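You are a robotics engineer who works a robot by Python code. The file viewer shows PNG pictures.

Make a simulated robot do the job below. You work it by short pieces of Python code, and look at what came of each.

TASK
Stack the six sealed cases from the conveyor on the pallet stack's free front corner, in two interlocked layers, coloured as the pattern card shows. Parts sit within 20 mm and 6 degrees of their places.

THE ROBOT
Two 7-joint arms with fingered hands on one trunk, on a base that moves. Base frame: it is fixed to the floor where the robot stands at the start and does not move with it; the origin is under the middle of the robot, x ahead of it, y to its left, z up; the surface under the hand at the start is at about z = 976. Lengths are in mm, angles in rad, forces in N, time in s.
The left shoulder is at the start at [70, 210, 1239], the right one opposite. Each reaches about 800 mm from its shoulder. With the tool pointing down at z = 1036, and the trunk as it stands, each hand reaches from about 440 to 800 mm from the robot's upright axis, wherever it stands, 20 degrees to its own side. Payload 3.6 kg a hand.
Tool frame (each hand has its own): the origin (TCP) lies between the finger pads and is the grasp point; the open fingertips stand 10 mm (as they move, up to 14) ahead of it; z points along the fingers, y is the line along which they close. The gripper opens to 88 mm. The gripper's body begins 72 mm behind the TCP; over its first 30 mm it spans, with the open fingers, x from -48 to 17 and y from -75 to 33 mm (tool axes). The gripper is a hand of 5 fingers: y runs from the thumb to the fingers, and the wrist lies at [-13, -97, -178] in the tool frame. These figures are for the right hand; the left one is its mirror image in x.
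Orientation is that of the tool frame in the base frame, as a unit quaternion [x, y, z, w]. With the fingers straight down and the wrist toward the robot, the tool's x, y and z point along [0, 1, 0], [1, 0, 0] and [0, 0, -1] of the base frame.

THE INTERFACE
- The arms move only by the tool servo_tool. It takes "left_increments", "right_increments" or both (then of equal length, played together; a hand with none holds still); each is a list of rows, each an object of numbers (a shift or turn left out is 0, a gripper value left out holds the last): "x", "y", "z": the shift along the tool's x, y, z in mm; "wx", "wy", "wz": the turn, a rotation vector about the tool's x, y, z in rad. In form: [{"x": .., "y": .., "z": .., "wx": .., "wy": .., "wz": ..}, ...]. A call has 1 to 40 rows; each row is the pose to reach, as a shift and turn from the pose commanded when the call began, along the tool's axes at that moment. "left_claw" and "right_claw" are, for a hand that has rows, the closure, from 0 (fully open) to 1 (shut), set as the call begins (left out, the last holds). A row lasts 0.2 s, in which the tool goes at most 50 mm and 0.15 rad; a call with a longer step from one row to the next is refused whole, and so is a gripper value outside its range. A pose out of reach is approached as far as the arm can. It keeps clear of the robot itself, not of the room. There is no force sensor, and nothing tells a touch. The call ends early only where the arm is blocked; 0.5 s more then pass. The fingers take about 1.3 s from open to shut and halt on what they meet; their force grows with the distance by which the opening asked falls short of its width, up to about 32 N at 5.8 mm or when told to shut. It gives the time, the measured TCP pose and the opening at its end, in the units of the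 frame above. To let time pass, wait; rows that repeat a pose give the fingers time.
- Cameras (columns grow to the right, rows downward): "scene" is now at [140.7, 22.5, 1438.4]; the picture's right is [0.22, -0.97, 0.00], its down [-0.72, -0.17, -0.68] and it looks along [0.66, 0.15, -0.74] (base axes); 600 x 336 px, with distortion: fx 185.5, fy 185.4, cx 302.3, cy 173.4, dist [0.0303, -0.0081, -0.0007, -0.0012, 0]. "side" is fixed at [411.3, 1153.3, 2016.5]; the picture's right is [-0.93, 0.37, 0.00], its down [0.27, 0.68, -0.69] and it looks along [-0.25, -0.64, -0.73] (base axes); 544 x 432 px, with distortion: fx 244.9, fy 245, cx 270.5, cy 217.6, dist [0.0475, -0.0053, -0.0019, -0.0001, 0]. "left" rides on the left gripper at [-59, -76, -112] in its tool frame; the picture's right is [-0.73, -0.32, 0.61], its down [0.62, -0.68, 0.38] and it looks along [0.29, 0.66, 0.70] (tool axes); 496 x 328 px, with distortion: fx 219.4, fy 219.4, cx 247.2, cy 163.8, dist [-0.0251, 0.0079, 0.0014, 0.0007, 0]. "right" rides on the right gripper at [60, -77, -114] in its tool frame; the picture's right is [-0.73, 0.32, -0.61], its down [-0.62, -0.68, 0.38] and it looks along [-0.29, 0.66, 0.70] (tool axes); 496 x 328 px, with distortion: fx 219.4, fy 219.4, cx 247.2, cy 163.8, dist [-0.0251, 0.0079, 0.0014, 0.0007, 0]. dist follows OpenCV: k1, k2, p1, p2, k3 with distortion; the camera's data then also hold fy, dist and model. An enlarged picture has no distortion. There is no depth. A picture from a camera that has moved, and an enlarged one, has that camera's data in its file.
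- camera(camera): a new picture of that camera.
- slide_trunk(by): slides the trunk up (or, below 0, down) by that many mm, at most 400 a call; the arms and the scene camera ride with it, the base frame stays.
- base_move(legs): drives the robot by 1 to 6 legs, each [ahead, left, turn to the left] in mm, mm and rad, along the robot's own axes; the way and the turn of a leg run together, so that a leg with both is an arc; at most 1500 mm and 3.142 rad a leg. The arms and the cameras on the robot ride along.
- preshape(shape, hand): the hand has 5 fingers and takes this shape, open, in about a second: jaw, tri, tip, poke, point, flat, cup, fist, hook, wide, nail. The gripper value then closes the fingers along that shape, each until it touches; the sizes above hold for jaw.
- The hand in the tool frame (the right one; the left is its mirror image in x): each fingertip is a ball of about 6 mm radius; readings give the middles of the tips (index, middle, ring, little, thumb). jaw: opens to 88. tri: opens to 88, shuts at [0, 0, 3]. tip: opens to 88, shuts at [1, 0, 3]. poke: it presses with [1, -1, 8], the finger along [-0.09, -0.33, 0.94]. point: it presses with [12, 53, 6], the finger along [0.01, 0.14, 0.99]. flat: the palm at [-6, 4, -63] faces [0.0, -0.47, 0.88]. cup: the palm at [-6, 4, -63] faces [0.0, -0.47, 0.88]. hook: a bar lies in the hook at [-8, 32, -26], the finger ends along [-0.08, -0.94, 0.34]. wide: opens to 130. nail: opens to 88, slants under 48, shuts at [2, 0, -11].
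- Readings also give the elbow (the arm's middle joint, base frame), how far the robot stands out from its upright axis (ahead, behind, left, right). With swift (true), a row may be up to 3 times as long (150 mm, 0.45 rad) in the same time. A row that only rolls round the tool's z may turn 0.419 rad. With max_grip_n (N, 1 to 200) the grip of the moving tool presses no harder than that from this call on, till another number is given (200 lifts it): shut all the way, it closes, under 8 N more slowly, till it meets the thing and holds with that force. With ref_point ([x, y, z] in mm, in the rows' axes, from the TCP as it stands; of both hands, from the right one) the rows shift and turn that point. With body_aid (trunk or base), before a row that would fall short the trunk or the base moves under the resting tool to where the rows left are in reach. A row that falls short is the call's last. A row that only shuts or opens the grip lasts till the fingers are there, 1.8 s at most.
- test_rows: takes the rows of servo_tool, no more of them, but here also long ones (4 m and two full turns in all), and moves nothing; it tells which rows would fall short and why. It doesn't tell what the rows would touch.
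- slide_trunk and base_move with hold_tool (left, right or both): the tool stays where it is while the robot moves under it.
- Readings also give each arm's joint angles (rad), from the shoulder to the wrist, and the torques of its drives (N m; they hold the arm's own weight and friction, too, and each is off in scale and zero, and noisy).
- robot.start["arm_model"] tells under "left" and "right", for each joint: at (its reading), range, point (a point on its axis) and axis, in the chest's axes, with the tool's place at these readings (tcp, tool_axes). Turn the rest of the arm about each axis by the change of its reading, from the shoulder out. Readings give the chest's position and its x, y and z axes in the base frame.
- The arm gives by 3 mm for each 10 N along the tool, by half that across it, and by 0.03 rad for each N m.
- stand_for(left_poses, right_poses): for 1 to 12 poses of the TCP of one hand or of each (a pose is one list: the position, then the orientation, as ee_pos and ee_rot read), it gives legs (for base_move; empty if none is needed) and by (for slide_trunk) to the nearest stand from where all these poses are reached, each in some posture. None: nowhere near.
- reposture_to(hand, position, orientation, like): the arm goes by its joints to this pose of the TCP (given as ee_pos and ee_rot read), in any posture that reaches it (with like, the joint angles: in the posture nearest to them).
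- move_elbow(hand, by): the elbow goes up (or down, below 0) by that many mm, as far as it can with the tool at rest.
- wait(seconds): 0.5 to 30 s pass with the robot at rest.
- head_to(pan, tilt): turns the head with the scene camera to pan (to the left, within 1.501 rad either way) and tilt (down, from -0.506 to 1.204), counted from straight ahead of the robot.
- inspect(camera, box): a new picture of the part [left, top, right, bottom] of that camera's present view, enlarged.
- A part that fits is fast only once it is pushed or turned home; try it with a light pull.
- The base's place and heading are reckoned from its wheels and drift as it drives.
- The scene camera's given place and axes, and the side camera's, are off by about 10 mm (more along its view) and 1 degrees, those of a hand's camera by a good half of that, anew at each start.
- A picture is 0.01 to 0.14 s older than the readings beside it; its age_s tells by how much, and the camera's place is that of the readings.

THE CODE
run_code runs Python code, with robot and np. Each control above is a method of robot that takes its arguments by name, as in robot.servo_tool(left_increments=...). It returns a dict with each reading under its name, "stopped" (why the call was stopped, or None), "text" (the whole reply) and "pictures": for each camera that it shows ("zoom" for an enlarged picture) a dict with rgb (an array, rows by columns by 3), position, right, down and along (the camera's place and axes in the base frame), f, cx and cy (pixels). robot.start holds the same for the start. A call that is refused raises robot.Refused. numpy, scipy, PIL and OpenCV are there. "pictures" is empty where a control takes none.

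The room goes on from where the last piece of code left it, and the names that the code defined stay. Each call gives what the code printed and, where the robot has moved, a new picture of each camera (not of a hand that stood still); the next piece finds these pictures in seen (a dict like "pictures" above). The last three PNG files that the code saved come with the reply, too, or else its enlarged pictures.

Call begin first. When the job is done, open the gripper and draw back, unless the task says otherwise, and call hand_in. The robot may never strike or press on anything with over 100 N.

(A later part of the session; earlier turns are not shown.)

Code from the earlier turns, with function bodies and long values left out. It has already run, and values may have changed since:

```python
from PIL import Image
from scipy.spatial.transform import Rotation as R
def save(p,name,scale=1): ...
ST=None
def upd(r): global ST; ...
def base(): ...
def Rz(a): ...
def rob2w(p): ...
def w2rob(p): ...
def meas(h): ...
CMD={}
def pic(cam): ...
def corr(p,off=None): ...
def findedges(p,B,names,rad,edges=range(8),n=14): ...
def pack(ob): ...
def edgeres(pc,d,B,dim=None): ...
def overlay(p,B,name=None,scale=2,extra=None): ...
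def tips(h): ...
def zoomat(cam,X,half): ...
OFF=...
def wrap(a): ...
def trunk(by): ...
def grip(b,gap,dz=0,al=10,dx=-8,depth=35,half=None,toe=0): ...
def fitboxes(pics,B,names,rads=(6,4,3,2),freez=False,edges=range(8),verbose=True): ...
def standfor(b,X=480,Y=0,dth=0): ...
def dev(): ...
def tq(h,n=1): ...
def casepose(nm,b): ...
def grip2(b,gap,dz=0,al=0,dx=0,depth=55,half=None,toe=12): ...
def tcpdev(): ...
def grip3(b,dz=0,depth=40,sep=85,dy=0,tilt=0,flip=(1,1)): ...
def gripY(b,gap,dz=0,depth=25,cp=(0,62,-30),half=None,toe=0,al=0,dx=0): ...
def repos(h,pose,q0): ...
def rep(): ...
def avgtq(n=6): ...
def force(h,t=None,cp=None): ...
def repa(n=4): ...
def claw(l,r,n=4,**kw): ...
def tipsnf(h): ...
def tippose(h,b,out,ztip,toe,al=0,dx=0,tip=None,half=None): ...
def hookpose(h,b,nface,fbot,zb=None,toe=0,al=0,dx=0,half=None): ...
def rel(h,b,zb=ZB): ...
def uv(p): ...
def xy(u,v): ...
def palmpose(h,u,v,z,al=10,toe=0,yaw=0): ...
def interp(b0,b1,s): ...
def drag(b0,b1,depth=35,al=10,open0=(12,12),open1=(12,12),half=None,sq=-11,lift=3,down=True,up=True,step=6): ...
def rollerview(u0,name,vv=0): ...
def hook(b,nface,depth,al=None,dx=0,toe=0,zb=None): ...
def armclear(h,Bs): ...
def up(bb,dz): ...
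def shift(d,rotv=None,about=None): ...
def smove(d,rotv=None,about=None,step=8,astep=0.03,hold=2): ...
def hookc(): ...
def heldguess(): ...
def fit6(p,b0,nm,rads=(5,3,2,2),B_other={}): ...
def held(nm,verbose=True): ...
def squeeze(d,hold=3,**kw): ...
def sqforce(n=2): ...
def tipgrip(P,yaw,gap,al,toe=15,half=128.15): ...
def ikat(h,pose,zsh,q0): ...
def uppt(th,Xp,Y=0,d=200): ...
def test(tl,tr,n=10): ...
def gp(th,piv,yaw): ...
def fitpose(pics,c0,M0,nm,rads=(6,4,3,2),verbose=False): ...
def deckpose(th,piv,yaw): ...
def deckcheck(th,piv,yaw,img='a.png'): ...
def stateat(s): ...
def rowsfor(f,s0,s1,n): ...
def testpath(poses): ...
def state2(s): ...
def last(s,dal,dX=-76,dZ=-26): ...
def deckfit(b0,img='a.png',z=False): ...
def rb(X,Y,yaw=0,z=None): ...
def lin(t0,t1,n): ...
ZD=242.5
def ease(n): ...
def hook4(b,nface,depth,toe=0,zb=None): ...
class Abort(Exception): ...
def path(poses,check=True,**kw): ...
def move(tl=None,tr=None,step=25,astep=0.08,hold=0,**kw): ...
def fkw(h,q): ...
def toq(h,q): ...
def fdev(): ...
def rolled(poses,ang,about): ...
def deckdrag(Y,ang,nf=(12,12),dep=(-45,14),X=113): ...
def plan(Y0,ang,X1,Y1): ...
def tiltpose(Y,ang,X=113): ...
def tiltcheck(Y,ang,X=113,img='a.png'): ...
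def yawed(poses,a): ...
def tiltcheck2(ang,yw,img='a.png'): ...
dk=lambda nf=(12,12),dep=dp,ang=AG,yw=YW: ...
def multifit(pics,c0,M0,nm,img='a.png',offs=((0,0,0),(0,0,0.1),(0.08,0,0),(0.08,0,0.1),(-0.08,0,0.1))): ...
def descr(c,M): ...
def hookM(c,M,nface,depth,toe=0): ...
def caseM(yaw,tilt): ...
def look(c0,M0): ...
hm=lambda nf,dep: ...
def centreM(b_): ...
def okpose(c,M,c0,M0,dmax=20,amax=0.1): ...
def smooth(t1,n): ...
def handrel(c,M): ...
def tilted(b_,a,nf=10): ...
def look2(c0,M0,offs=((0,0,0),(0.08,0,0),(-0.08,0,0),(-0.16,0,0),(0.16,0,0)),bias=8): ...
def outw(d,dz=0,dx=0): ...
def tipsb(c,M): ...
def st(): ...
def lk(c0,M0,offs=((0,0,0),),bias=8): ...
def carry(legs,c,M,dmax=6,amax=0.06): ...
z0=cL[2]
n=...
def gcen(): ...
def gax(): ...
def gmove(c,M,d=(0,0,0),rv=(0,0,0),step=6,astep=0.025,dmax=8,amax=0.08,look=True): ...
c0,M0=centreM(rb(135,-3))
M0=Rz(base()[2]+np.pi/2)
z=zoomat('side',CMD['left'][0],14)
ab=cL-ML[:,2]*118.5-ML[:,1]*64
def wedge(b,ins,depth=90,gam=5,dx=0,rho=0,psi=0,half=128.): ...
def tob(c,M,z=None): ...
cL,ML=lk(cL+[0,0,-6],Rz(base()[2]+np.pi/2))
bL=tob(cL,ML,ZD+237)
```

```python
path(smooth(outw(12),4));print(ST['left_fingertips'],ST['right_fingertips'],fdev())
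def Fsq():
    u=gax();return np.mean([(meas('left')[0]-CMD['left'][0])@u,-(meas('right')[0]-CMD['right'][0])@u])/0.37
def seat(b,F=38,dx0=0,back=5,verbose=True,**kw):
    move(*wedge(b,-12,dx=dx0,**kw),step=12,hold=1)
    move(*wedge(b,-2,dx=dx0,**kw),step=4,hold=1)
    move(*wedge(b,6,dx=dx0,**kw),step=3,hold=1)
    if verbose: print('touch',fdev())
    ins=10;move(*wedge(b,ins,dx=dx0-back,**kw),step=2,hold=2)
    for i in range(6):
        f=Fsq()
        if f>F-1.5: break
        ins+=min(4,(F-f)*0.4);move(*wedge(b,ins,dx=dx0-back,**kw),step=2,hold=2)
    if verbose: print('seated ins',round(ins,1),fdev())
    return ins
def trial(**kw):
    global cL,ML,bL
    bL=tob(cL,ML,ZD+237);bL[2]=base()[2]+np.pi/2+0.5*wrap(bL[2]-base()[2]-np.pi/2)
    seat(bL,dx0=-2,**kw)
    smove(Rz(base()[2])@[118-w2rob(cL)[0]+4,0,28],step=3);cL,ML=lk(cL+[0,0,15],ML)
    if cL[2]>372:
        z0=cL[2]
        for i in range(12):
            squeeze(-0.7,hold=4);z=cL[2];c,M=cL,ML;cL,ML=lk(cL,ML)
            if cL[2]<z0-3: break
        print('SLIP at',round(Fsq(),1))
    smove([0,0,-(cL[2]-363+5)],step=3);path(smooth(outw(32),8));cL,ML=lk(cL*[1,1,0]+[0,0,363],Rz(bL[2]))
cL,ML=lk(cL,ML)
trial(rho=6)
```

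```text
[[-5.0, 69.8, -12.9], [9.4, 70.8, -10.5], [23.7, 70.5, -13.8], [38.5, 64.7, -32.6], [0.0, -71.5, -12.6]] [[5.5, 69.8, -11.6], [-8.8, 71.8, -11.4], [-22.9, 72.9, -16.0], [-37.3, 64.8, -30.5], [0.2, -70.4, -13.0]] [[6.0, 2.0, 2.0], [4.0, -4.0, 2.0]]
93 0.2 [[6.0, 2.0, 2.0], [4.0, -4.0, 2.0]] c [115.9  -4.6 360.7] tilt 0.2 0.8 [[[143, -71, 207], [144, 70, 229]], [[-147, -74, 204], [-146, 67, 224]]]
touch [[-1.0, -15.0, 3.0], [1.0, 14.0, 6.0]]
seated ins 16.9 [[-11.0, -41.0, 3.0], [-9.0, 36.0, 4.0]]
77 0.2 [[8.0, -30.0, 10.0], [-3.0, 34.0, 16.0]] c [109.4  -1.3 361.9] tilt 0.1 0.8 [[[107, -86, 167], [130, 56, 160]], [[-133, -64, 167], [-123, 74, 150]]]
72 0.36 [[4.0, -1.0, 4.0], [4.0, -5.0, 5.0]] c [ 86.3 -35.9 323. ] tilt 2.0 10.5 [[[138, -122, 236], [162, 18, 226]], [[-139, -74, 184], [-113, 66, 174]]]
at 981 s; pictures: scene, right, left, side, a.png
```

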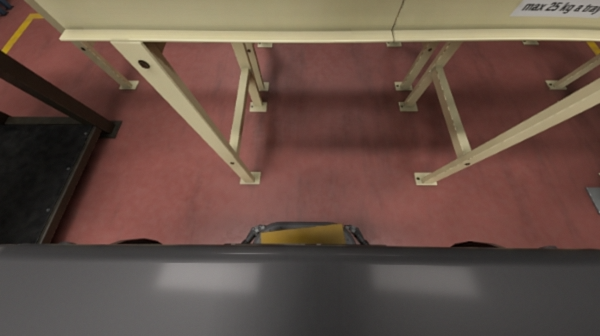

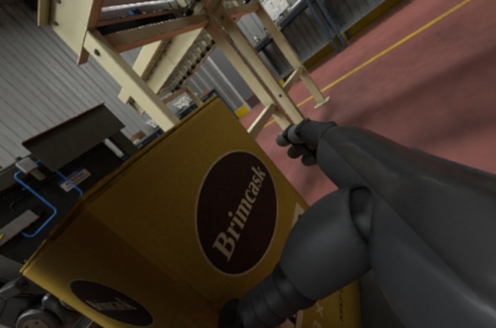

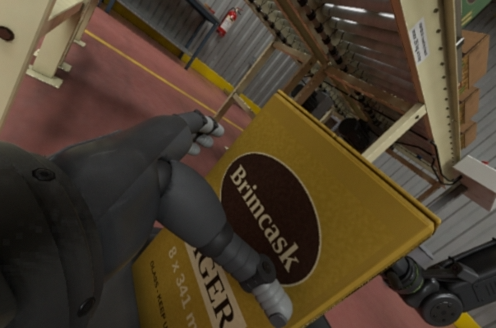

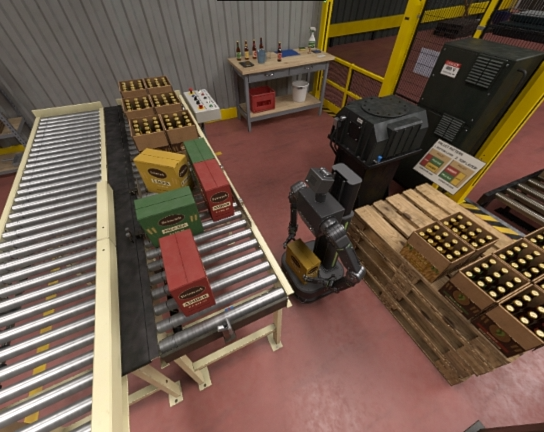

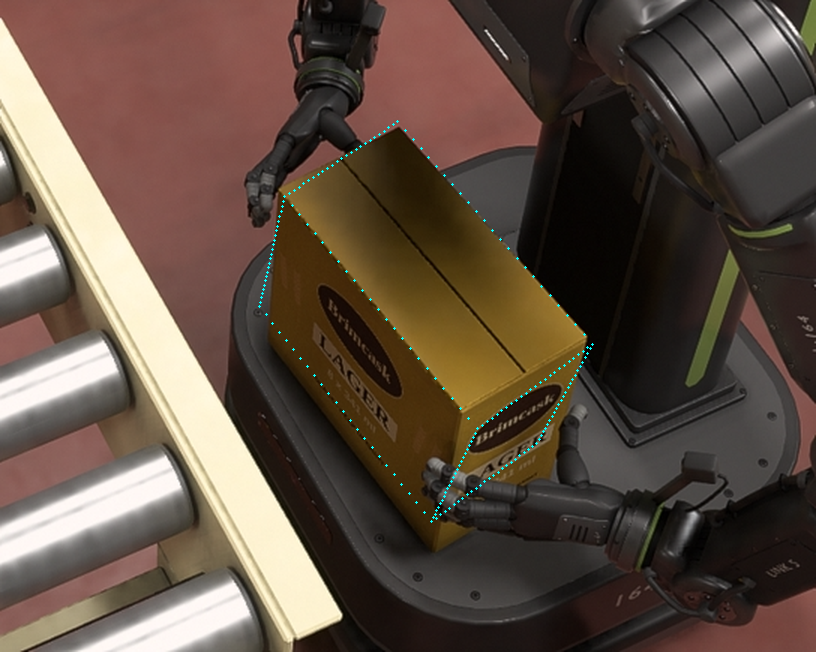

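```python
path(smooth(outw(15),4))
c0=rob2w([110,-2,362]);yw=base()[2]+np.pi/2
cL,ML=lk(c0,Rz(yw+0.13),offs=((0,0,0),(0,0,0.06),(0,0,-0.06)))
print(np.degrees(np.arctan2(ML[1,0],ML[0,0])-yw))
def seat(b,F=38,dx0=0,fwd=6,back=4,psi=0,verbose=True,**kw):
    dx0=np.array(dx0,float)
    move(*wedge(b,-22,dx=dx0+fwd,psi=psi-8,**kw),step=12,hold=1)
    move(*wedge(b,-2,dx=dx0+fwd,psi=psi-8,**kw),step=4,hold=1)
    if verbose: print('fingers in',fdev())
    move(*wedge(b,-2,dx=dx0-back,psi=psi-8,**kw),step=2,hold=1)
    if verbose: print('fingers on',fdev())
    ins=7;move(*wedge(b,ins,dx=dx0-back,psi=psi,**kw),step=3,astep=0.025,hold=2)
    if verbose: print('thumbs on',fdev())
    for i in range(7):
        f=Fsq()
        if f>F-1.5: break
        ins+=min(4,(F-f)*0.4);move(*wedge(b,ins,dx=dx0-back,psi=psi,**kw),step=2,hold=2)
    if verbose: print('seated ins',round(ins,1),fdev())
    return ins
bL=tob(cL,ML,ZD+237)
seat(bL,F=25,rho=4);cL,ML=lk(cL,ML)
```

```text
74 0.48 [[0.0, -0.0, 4.0], [4.0, -2.0, 4.0]] c [ 86.3 -36.3 322.8] tilt 2.0 10.6 [[[152, -125, 239], [178, 15, 231]], [[-155, -71, 181], [-129, 69, 171]]]
10.256596681461167
fingers in [[9.0, -37.0, 5.0], [-2.0, 13.0, 4.0]]
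fingers on [[1.0, -33.0, 3.0], [-7.0, 10.0, 6.0]]
thumbs on [[-2.0, -33.0, 4.0], [-5.0, 16.0, 3.0]]
seated ins 7 [[-2.0, -33.0, 4.0], [-5.0, 16.0, 3.0]]
78 0.53 [[-2.0, -33.0, 4.0], [-5.0, 16.0, 3.0]] c [ 85.3 -51.5 328.7] tilt 2.4 9.4 [[[146, -67, 198], [133, 77, 187]], [[-120, -73, 158], [-119, 70, 148]]]
at 991 s; pictures: scene, right, left, side, a.png
```

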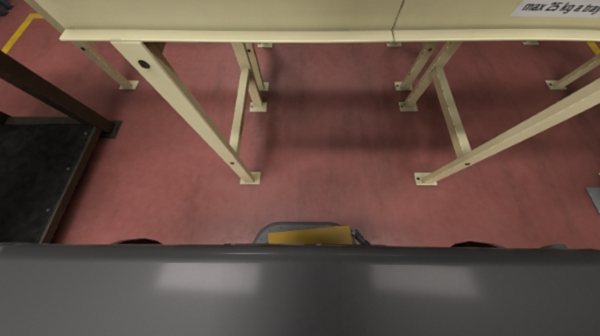

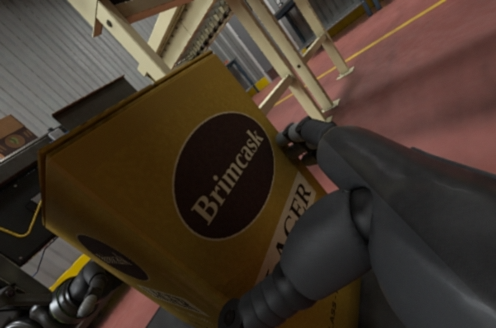

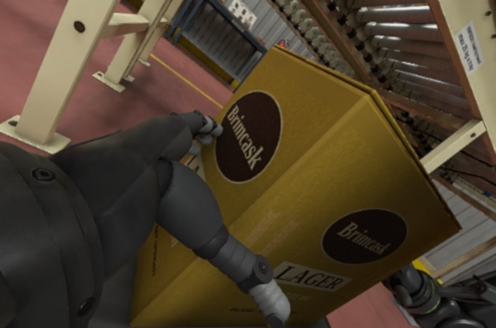

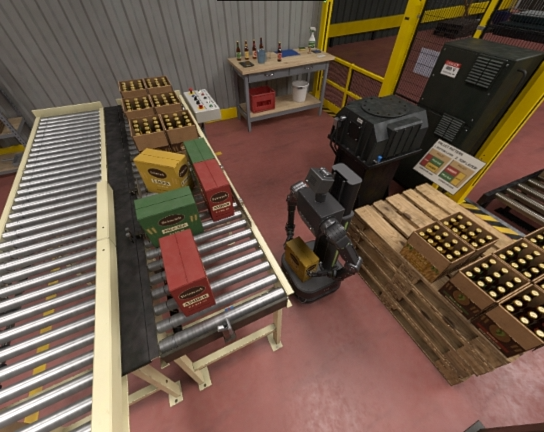

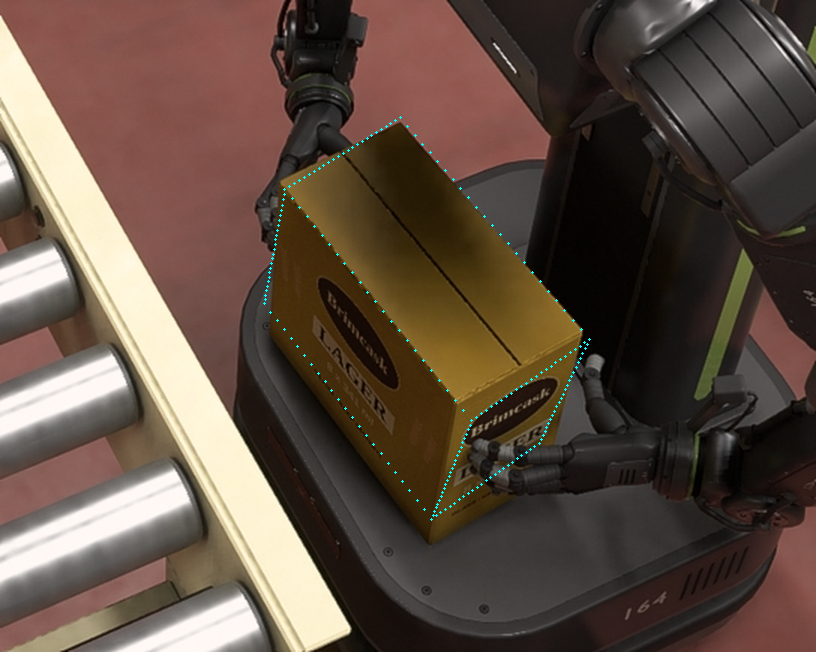

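```python
u=gax();path(smooth([(CMD['left'][0]+u*45,CMD['left'][1]),(CMD['right'][0]-u*30,CMD['right'][1])],10));print(fdev())
print(OFF)
```

```text
[[6.0, 3.0, 7.0], [4.0, -3.0, 9.0]]
{'scene': array([  0.19,  -9.8 ,  17.66,  -5.51, -13.07,  -8.24]), 'left': array([  0.22,   0.7 , -13.9 ,   3.83,   5.52,   2.98]), 'right': array([ -3.69,  -4.66, -13.11, -22.34,  -1.05, -10.7 ]), 'side': array([ 6.18, -0.5 , -4.46, -5.49, -8.67, -1.92]), 'none': array([0., 0., 0., 0., 0., 0.])}
at 993 s; pictures: scene, right, left, side
```

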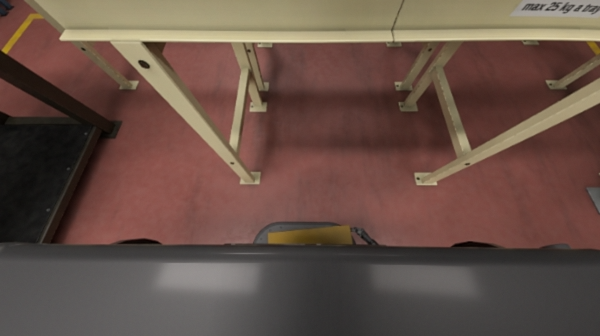

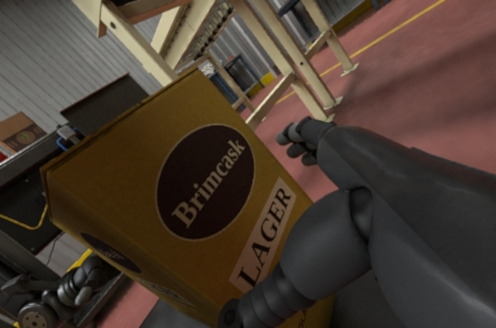

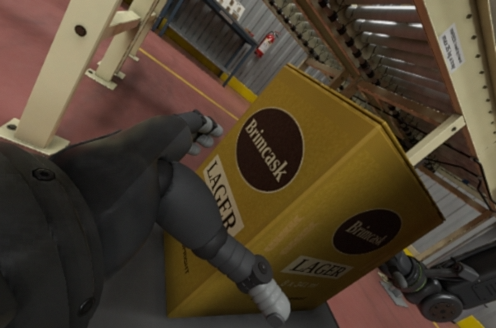

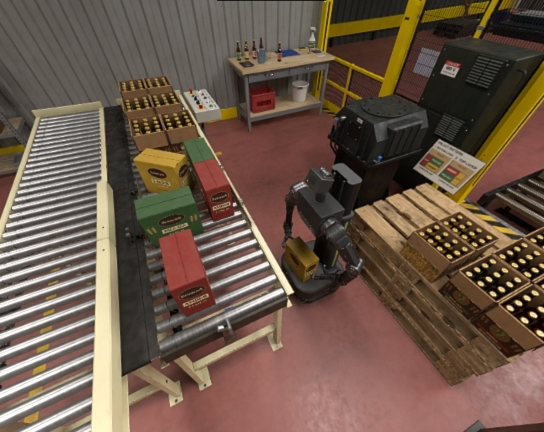

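```python
def score(p,b,nm,others={}):
    Bb=dict(others);Bb[nm]=b;d=pack(findedges(p,Bb,[nm],2*p.get('rs',1),range(12)));r=edgeres(corr(p),d,Bb);return int((np.abs(r)<0.8).sum()),len(r)
def upfit(p,b0,nm,span=12,yspan=0.08,others={},freez=False):
    best=None
    for o in ((0,0,0),(span,0,0),(-span,0,0),(0,span,0),(0,-span,0),(0,0,yspan),(0,0,-yspan)):
        Bb=dict(others);Bb[nm]=b0+np.r_[o,0]
        try: b=fitboxes([p],Bb,[nm],rads=(8,5,3,2),edges=range(12),freez=freez,verbose=False)[nm]
        except Exception: continue
        s=score(p,b,nm,others)
        if best is None or s[0]>best[0][0]: best=(s,b)
    return best[1],best[0]
def montage(ims,name):
    m=Image.new('RGB',(sum(i.width for i in ims),max(i.height for i in ims)));x=0
    for i in ims: m.paste(i,(x,0));x+=i.width
    m.save(name)
def deck2(b0):
    zs=zoomat('side',b0[[0,1,3]]-[0,0,120],45);zs['rs']=2.5;pl=pic('left')
    a,sa=upfit(zs,np.r_[b0[:3],480.5],'L');c,sc=upfit(pl,np.r_[b0[:3],479.5],'L')
    for n_,b_,s_ in (('side',a,sa),('left',c,sc)): print(n_,w2rob(b_[[0,1,3]]).round(1),round(np.degrees(b_[2]-base()[2])-90,1),s_)
    T=np.r_[tips('left'),tips('right')];montage([overlay(zs,{'L':a},None,1.3,T),overlay(pl,{'L':c},None,1.6,T)],'a.png');return a,c
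b0=rb(112,-15);b0[2]=base()[2]+np.pi/2+0.14
ba,bc=deck2(b0)
```

```text
side [106.3 -14.6 480.5] 4.7 (63, 87)
left [104.5  -7.7 479.5] 6.7 (23, 26)
at 993 s; pictures: a.png
```

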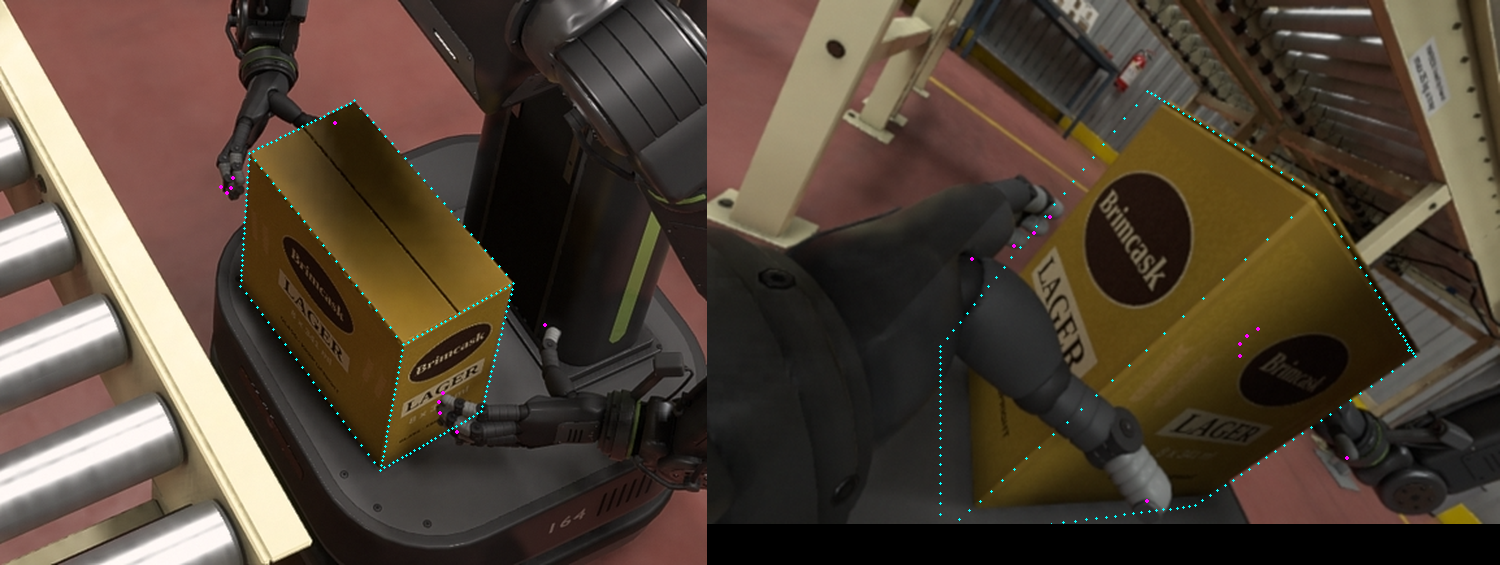

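```python
def lkv(c0,M0,**kw):
    c,M=lk(c0,M0,**kw)
    if np.linalg.norm(c-c0)>25 or np.linalg.norm(R.from_matrix(M@M0.T).as_rotvec())>0.2: raise Abort('fit jumped')
    return c,M
c0,M0=centreM(ba);cL,ML=lkv(c0-M0[:,0]*8,M0)
bL=tob(cL,ML,ZD+237);bL[:2]-=ML[:2,0]*2
DXB=np.array([4.,8.])
seat(bL,F=36,dx0=DXB,rho=4);cL,ML=lkv(cL,ML)
```

```text
82 0.59 [[6.0, 3.0, 7.0], [4.0, -3.0, 9.0]] c [ 82.9 -59.8 321.7] tilt 2.0 11.0 [[[176, -65, 214], [174, 76, 205]], [[-135, -74, 157], [-137, 70, 146]]]
Traceback (most recent call last):
  File "code109", line 5, in <module>
    c0,M0=centreM(ba);cL,ML=lkv(c0-M0[:,0]*8,M0)
                            ~~~^^^^^^^^^^^^^^^^^
  File "code109", line 3, in lkv
    if np.linalg.norm(c-c0)>25 or np.linalg.norm(R.from_matrix(M@M0.T).as_rotvec())>0.2: raise Abort('fit jumped')
                                                                                         ^^^^^^^^^^^^^^^^^^^^^^^^^
Abort: fit jumped
at 993 s; pictures: a.png
```

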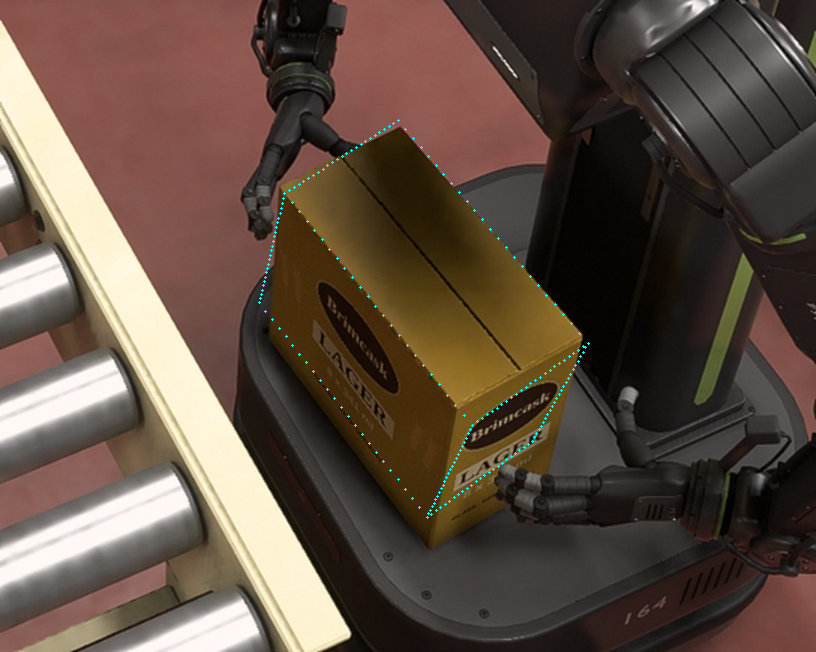

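```python
def camrel(p,c,M):
    pc=corr(p);q=dict(pc);q['position']=M.T@(pc['position']-c)
    for k in ('right','down','along'): q[k]=M.T@pc[k]
    q['cam']='none';return q
B0=np.array([0,0,0,118.5])
def robfit(p,c0,M0,nm,starts=None,rads=(4,3,2)):
    starts=starts or [(0,0,0,0),(0,0,-10,0),(0,0,10,0),(0,0,-20,0),(0,0,0,0.07),(0,0,-10,0.07),(0,0,0,-0.07),(0,8,0,0),(0,-8,0,0)]
    best=None
    for s in starts:
        try: c,M,q=fitpose([p],c0+M0@np.array(s[:3],float),M0@R.from_rotvec([s[3],0,0]).as_matrix(),nm,rads=rads)
        except Exception: continue
        sc=score(camrel(p,c,M),B0,nm)
        if best is None or sc[0]>best[0][0]: best=(sc,c,M)
        if sc[0]>0.85*sc[1] and sc[0]>60: break
    return best[1],best[2],best[0]
def lk(c0,M0,bias=10,nm='L',img='a.png'):
    z=zoomat('side',c0,45);z['rs']=2.5;c,M,sc=robfit(z,c0+M0[:,0]*bias,M0,nm);overlay(camrel(z,c,M),{nm:B0},img,1.3);c=c-M[:,0]*bias
    Mr=Rz(-base()[2])@M
    print(sc,'F',round(Fsq(),1),fdev(),'c',w2rob(c).round(1),'tilt',np.degrees(np.arcsin(Mr[:2,2])).round(1),[(((tips(h)-c)@M)+[0,0,118.5])[[1,4]].round(0).astype(int).tolist() for h in ('left','right')])
    if sc[0]<0.65*sc[1] or np.linalg.norm(c-c0)>35: raise Abort('poor fit')
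    return c,M
c0,M0=centreM(ba);cL,ML=lk(c0-M0[:,0]*10,M0)
bL=tob(cL,ML,ZD+237);DXB=np.array([4.,8.])
seat(bL,F=36,dx0=DXB,rho=4);cL,ML=lk(cL,ML)
```

```text
(79, 88) F -2.8 [[6.0, 3.0, 7.0], [4.0, -3.0, 9.0]] c [106.5 -25.4 360.7] tilt [-0.1  0.8] [[[162, -29, 139], [149, 112, 140]], [[-152, -60, 135], [-167, 83, 134]]]
fingers in [[3.0, 2.0, 3.0], [2.0, -3.0, 2.0]]
fingers on [[1.0, -0.0, -1.0], [0.0, -2.0, 3.0]]
thumbs on [[-2.0, -16.0, 4.0], [1.0, 6.0, 3.0]]
seated ins 17.0 [[2.0, -40.0, 4.0], [-4.0, 32.0, 7.0]]
(73, 79) F 35.9 [[2.0, -40.0, 4.0], [-4.0, 32.0, 7.0]] c [106.5 -25.1 360.9] tilt [-0.   0.8] [[[123, -72, 140], [131, 70, 140]], [[-121, -77, 135], [-128, 66, 135]]]
at 1005 s; pictures: scene, right, left, side, a.png
```

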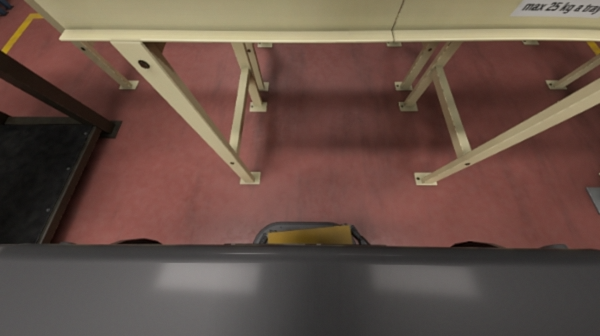

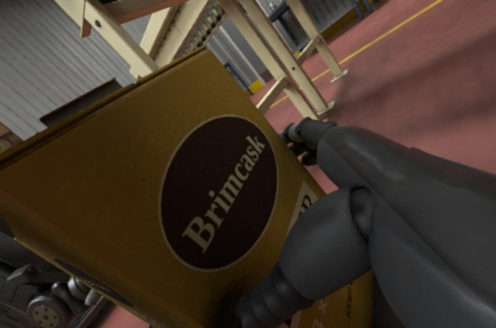

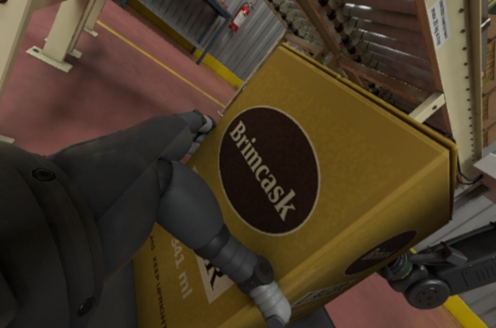

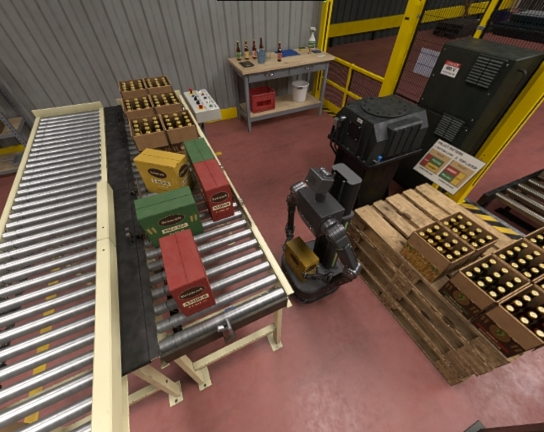

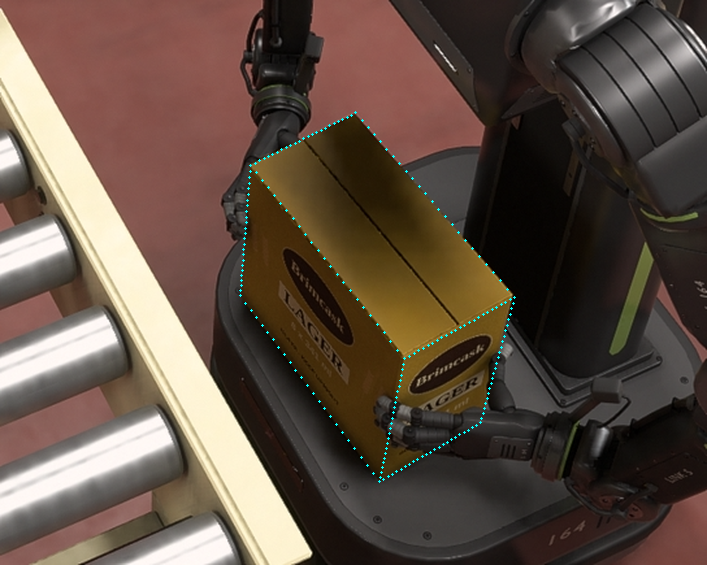

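```python
squeeze(0.7,hold=2)
smove([0,0,22],step=3);cL,ML=lk(cL+[0,0,12],ML)
def sliptest():
    global cL,ML
    z0=cL[2];n=0
    for i in range(12):
        squeeze(-0.7,hold=4);n+=0.7;cL,ML=lk(cL,ML)
        if cL[2]<z0-3: break
    print('SLIP at',round(Fsq(),1));return n
if cL[2]>369:
    cL,ML=gmove(cL,ML,Rz(base()[2])@[8,22,4],[0,0,-0.08],step=3,astep=0.012,dmax=15,amax=0.2)
    n=sliptest()
```

```text
(73, 81) F 37.5 [[9.0, -37.0, 18.0], [3.0, 37.0, 17.0]] c [100.4 -26.8 367.2] tilt [ 3.9 -0. ] [[[122, -76, 153], [131, 68, 147]], [[-121, -77, 155], [-127, 67, 149]]]
at 1009 s; pictures: scene, right, left, side, a.png
```

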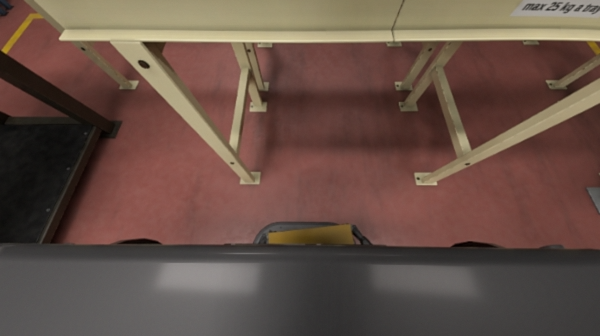

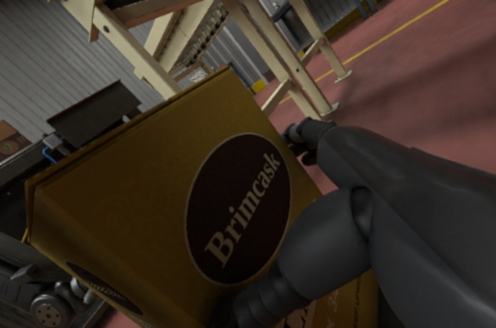

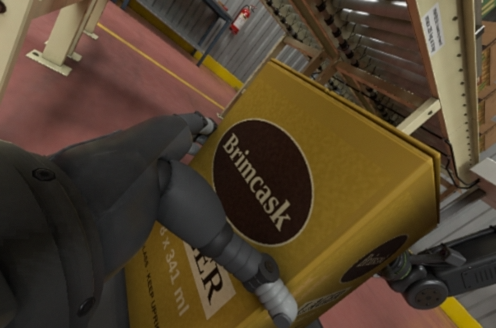

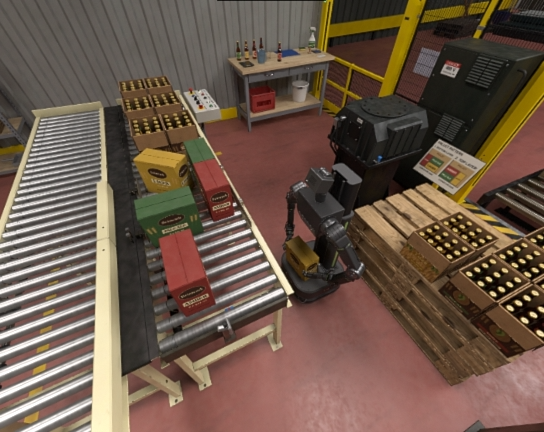

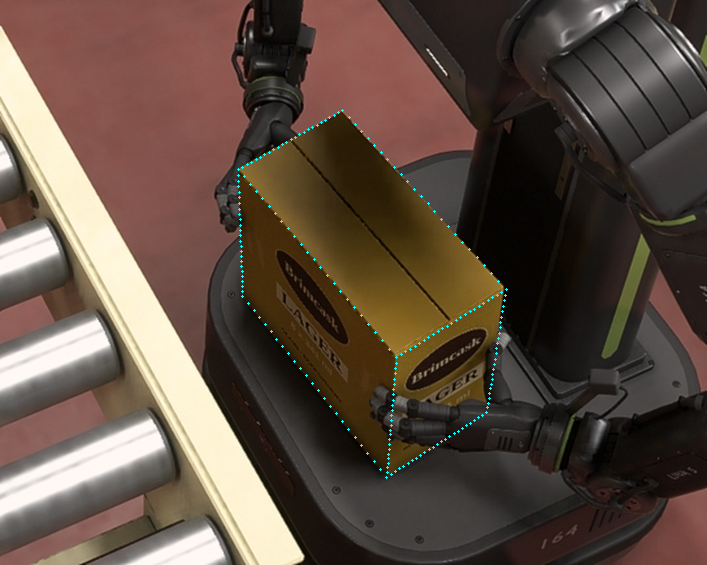

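```python
smove([0,0,12],step=3);cL,ML=lk(cL+[0,0,10],ML)
if cL[2]>372:
    cL,ML=gmove(cL,ML,Rz(base()[2])@[14,22,0],[0,0,-0.08],step=3,astep=0.012,dmax=15,amax=0.2)
    n=sliptest()
```

```text
(71, 78) F 37.0 [[6.0, -38.0, 18.0], [3.0, 36.0, 19.0]] c [102.3 -27.  365.4] tilt [2.2 1.3] [[[122, -75, 168], [130, 68, 161]], [[-122, -76, 163], [-128, 69, 156]]]
at 1011 s; pictures: scene, right, left, side, a.png
```

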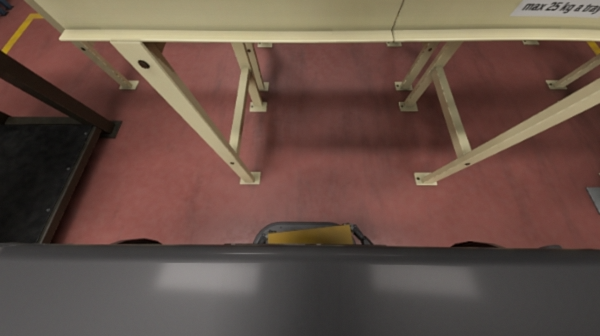

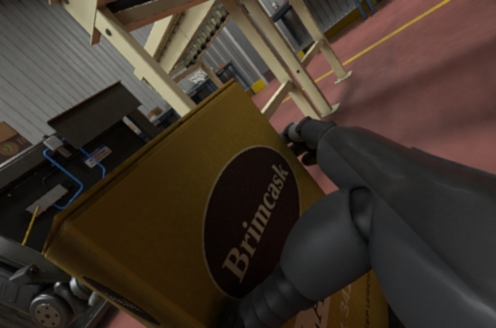

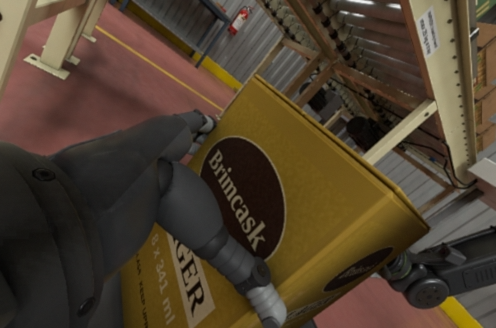

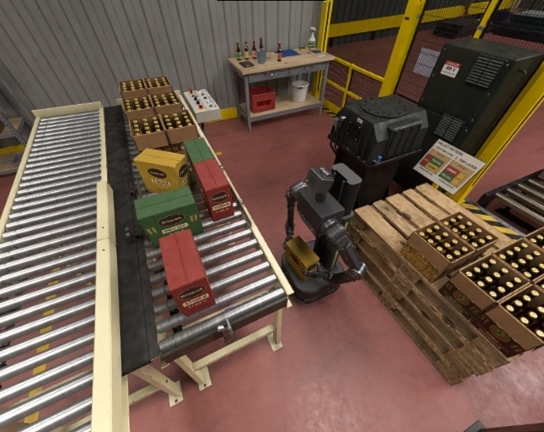

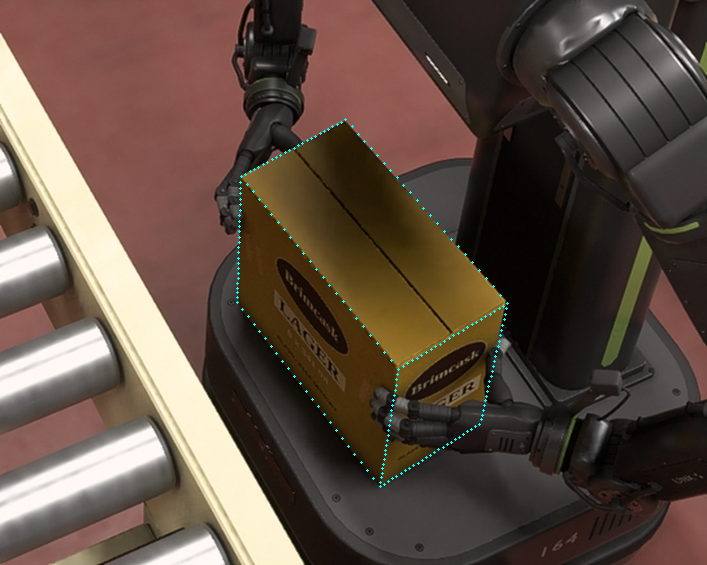

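```python
smove([0,0,-7],step=2);cL,ML=lk(cL+[0,0,-3],ML)
Rb=Rz(base()[2]);yaw_e=wrap(base()[2]+np.pi/2-np.arctan2(ML[1,0],ML[0,0]))-0.015
d=Rb@[113-6-w2rob(cL)[0],152-w2rob(cL)[1],0];print(d,yaw_e)
ps=[shift(d*s,np.array([0,0,yaw_e])*min(1,3*s)) for s in ease(24)]
print(testpath(ps))
bt=np.r_[rob2w([113,152,0])[:2],base()[2]+np.pi/2,ZD+237]
for zsh in (860,925,980):
    for al in (0,8,16):
        pose=hook(bt,10,13,al=al)[0]
        print(zsh,al,[ (lambda r:(r[0].round(2).tolist(),float(r[1]),float(r[2])))(ikat('left',pose,zsh,q0)) for q0 in ([-0.8,0.5,-0.5,1.7,0,-0.2,2.0],[0,0.9,-1.3,1.7,-1,0.5,0])])
```

```text
(69, 78) F 36.8 [[12.0, -37.0, 13.0], [6.0, 37.0, 13.0]] c [100.6 -27.4 363.5] tilt [1.8 0.9] [[[122, -75, 164], [131, 69, 161]], [[-121, -77, 161], [-126, 67, 158]]]
[ -9.54 179.29   0.  ] -0.11101764947571034
left hand would fall short: row 20, 21, 22, 23, 24, 25, 26 (row 20: joint 6 at its end (1 is at the shoulder); short by 6.0 mm and 0.0 rad; the last pose is in reach with the trunk moved by -50.0 mm; with body_aid the robot looks for a place from which the rows are in reach)
860 0 [([-0.32, 1.1, -0.99, 1.72, 1.06, -0.33, 1.96], 0.0, 0.79), ([-0.28, 1.11, -1.05, 1.72, -2.09, 0.32, -1.15], 0.0, 0.77)]
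860 8 [([-0.53, 1.05, -0.8, 1.73, 0.89, -0.22, 1.96], 0.0, 0.62), ([-0.58, 1.03, -0.72, 1.73, -2.19, 0.26, -1.29], 0.0, 0.57)]
860 16 [([-0.71, 0.97, -0.63, 1.71, 0.87, -0.11, 1.79], 0.0, 0.45), ([-0.06, 1.15, -1.54, 1.71, -1.21, -0.29, -2.08], 0.0, 0.81)]
925 0 [([-0.2, 0.92, -1.1, 1.4, 1.43, -0.29, 1.54], 0.0, 0.96), ([0.3, 0.94, -1.87, 1.4, -1.74, -0.03, -1.21], 0.1, 0.69)]
925 8 [([-0.37, 0.88, -0.93, 1.4, 1.48, -0.18, 1.32], 0.0, 0.79), ([-0.06, 0.96, -1.42, 1.4, -1.62, -0.03, -1.63], 0.0, 1.09)]
925 16 [([-0.59, 0.74, -0.59, 1.37, 1.78, -0.21, 0.72], 0.0, 0.56), ([-0.09, 0.94, -1.48, 1.37, -1.73, -0.24, -1.58], 0.0, 1.07)]
980 0 [([-0.29, 0.63, -0.74, 1.04, 1.56, -0.48, 1.06], 0.0, 0.87), ([0.37, 0.7, -2.14, 1.04, -2.19, -0.24, -0.56], 0.0, 0.43)]
980 8 [([-0.42, 0.55, -0.51, 1.05, 1.61, -0.45, 0.77], 0.0, 0.73), ([0.19, 0.74, -1.88, 1.05, -2.04, -0.27, -0.95], 0.0, 0.68)]
980 16 [([-0.52, 0.36, -0.15, 1.0, 1.62, -0.54, 0.38], 0.0, 0.63), ([0.06, 0.73, -1.74, 1.0, -1.97, -0.39, -1.17], 0.0, 0.82)]
at 1013 s; pictures: scene, right, left, side, a.png
```

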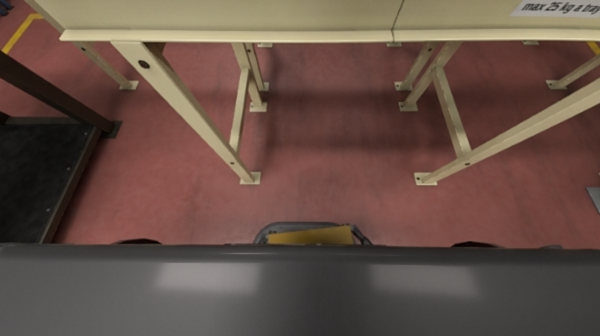

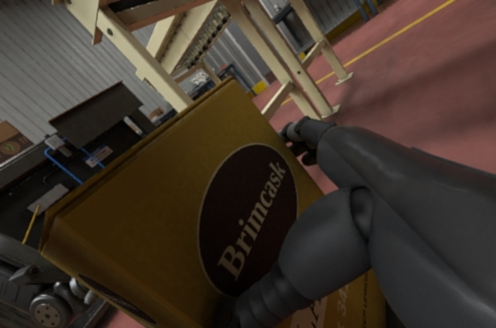

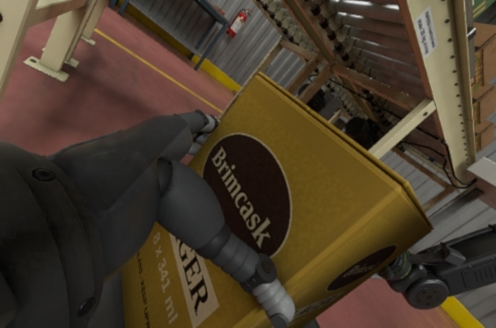

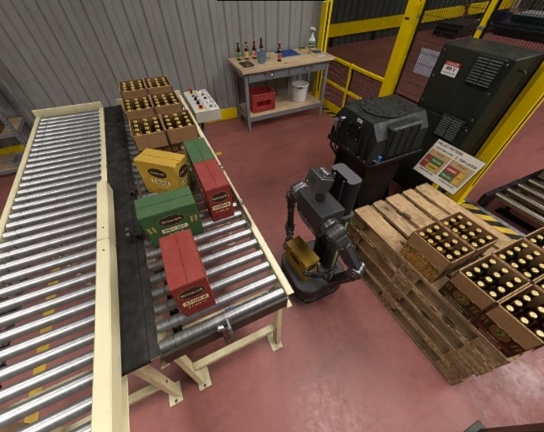

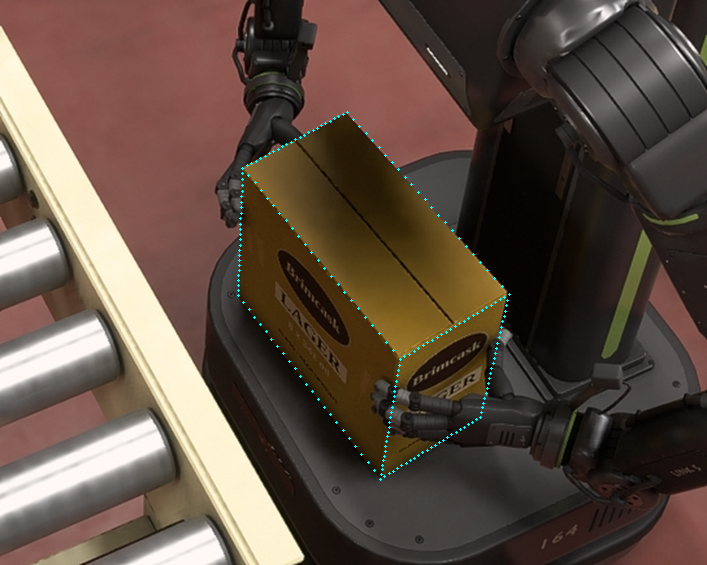

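```python
smove([0,0,-3],step=2)
cL,ML=gmove(cL,ML,d*0.5,[0,0,yaw_e],step=6,astep=0.012,dmax=20,amax=0.2)
old={h:CMD[h] for h in CMD};om={h:meas(h) for h in CMD}
upd(robot.slide_trunk(by=-70.,hold_tool='both'));print(ST['stopped'],ST['chest position'])
for h in CMD: print(h,(meas(h)[0]-om[h][0]).round(1))
print(fdev());cL,ML=lk(cL,ML)
```

```text
(65, 75) F 39.3 [[8.0, -27.0, 6.0], [6.0, 52.0, 8.0]] c [107.5  57.3 361.8] tilt [0.3 0.8] [[[124, -72, 163], [133, 70, 162]], [[-120, -76, 160], [-128, 68, 157]]]
None [-313.4, 230.2, 856.7]
left [ 0.9  0.1 -0.1]
right [-0.9  2.  -1.2]
[[5.0, -27.0, 6.0], [8.0, 46.0, 11.0]]
(59, 72) F 36.6 [[5.0, -27.0, 6.0], [8.0, 46.0, 11.0]] c [108.4  59.3 363.9] tilt [0.3 0.9] [[[122, -72, 161], [131, 70, 160]], [[-120, -74, 156], [-128, 70, 154]]]
at 1021 s; pictures: scene, right, left, side, a.png
```

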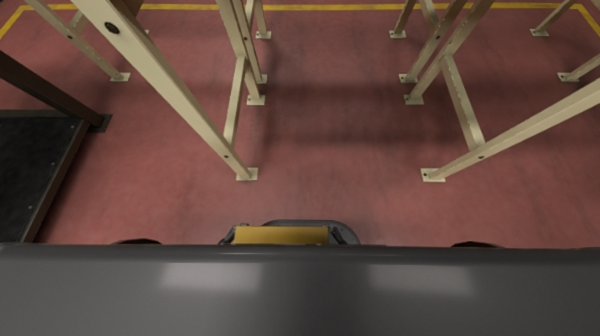

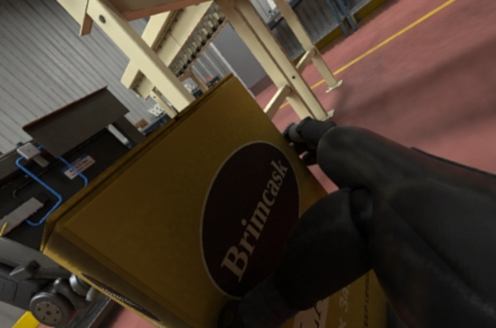

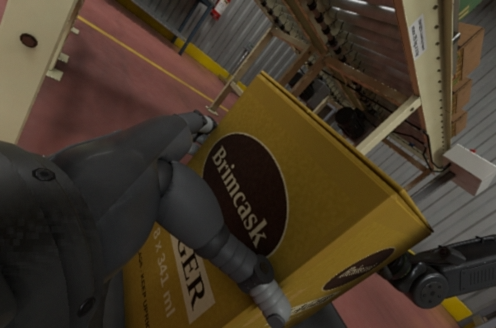

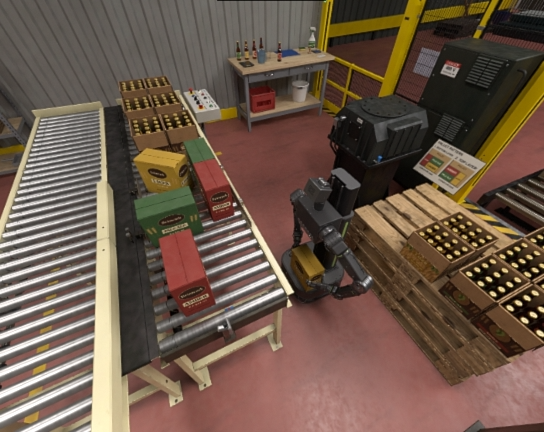

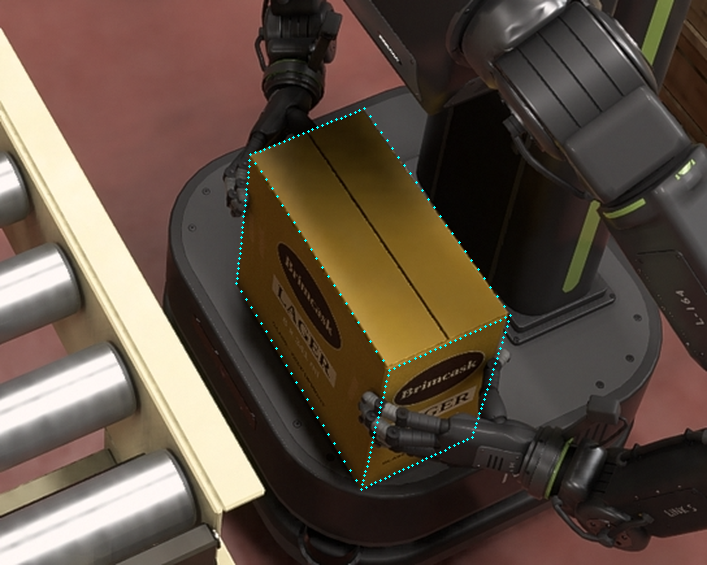

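```python
squeeze(-8);print(fdev())
d=Rb@[108-w2rob(cL)[0],154-w2rob(cL)[1],0]
cL,ML=gmove(cL,ML,d,[0,0,0],step=6,dmax=20,amax=0.2)
print(ST['left_joint angles'],ST['right_joint angles'],ST['stands out'])
```

```text
[[8.0, -12.0, 5.0], [5.0, 30.0, 8.0]]
(76, 87) F 20.3 [[7.0, -8.0, -0.0], [6.0, 33.0, 5.0]] c [109.6 152.1 363.2] tilt [0.1 0.9] [[[127, -69, 163], [130, 72, 164]], [[-121, -75, 158], [-129, 70, 158]]]
[-0.503, 1.051, -0.955, 1.278, 0.325, 1.37, 1.464] [-0.501, 0.517, -1.012, 1.585, 0.236, 0.677, 1.1] [267.0, 267.0, 536.0, 417.0]
at 1027 s; pictures: scene, right, left, side, a.png
```

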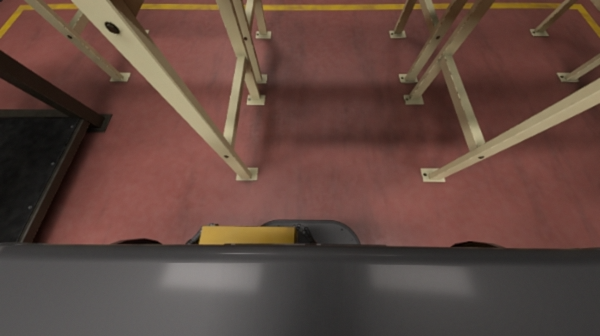

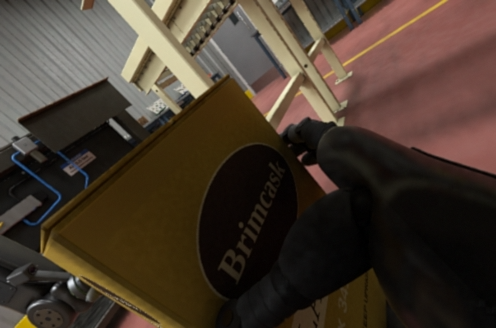

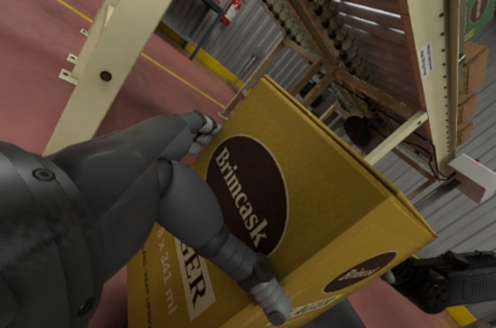

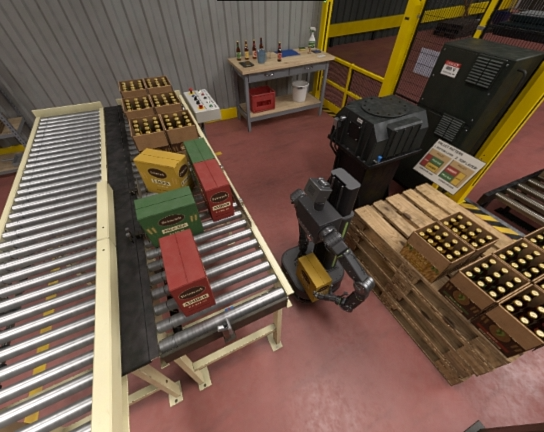

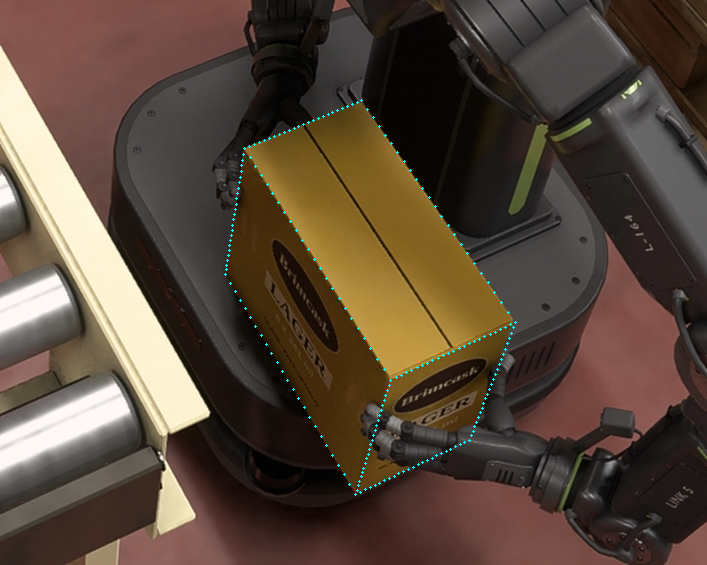

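```python
u=gax();move(None,(CMD['right'][0]-u*9,CMD['right'][1]),step=3,hold=1)
bL=tob(cL,ML,ZD+237);bL[:2]+=(Rb@[4,0,0])[:2]
t1=wedge(bL,-14,depth=65,gam=14,rho=4)[0];t2=wedge(bL,-70,depth=60,gam=45)[0]
move(t1,None,step=5,astep=0.04);move(t2,None,step=12,astep=0.08);print(fdev(),ST['left_joint angles'])
upd(robot.preshape(shape='hook',hand='left'));print(tipsnf('left'))
for c_ in (0.2,0.4,0.6,0.8,1.0,0.0):
    claw(c_,None,n=5);print(c_,tipsnf('left'))
z=zoomat('side',CMD['left'][0],14);save(z,'z.png',1.3)
```

```text
[[3.0, -3.0, 3.0], [8.0, 15.0, 9.0]] [-0.859, 1.501, -0.813, 1.73, 0.894, 0.901, 0.766]
[[14, 44, 32], [-2, 51, 34], [-18, 45, 34], [-33, 34, 26], [47, 46, 8]]
0.2 [[13, 34, 33], [-4, 38, 35], [-17, 33, 34], [-32, 22, 26], [47, 46, 8]]
0.4 [[12, 26, 31], [-3, 29, 32], [-17, 22, 31], [-31, 15, 23], [47, 46, 8]]
0.6 [[12, 17, 27], [-3, 19, 29], [-18, 15, 28], [-31, 8, 20], [47, 46, 8]]
0.8 [[12, 12, 22], [-2, 12, 25], [-17, 8, 23], [-31, 3, 16], [47, 45, 9]]
1.0 [[12, 1, 11], [-1, 1, 10], [-17, 0, 10], [-30, 0, 10], [39, 49, 5]]
0.0 [[13, 45, 32], [-2, 49, 35], [-18, 43, 34], [-33, 29, 27], [48, 46, 7]]
at 1044 s; pictures: scene, left, side, z.png
```

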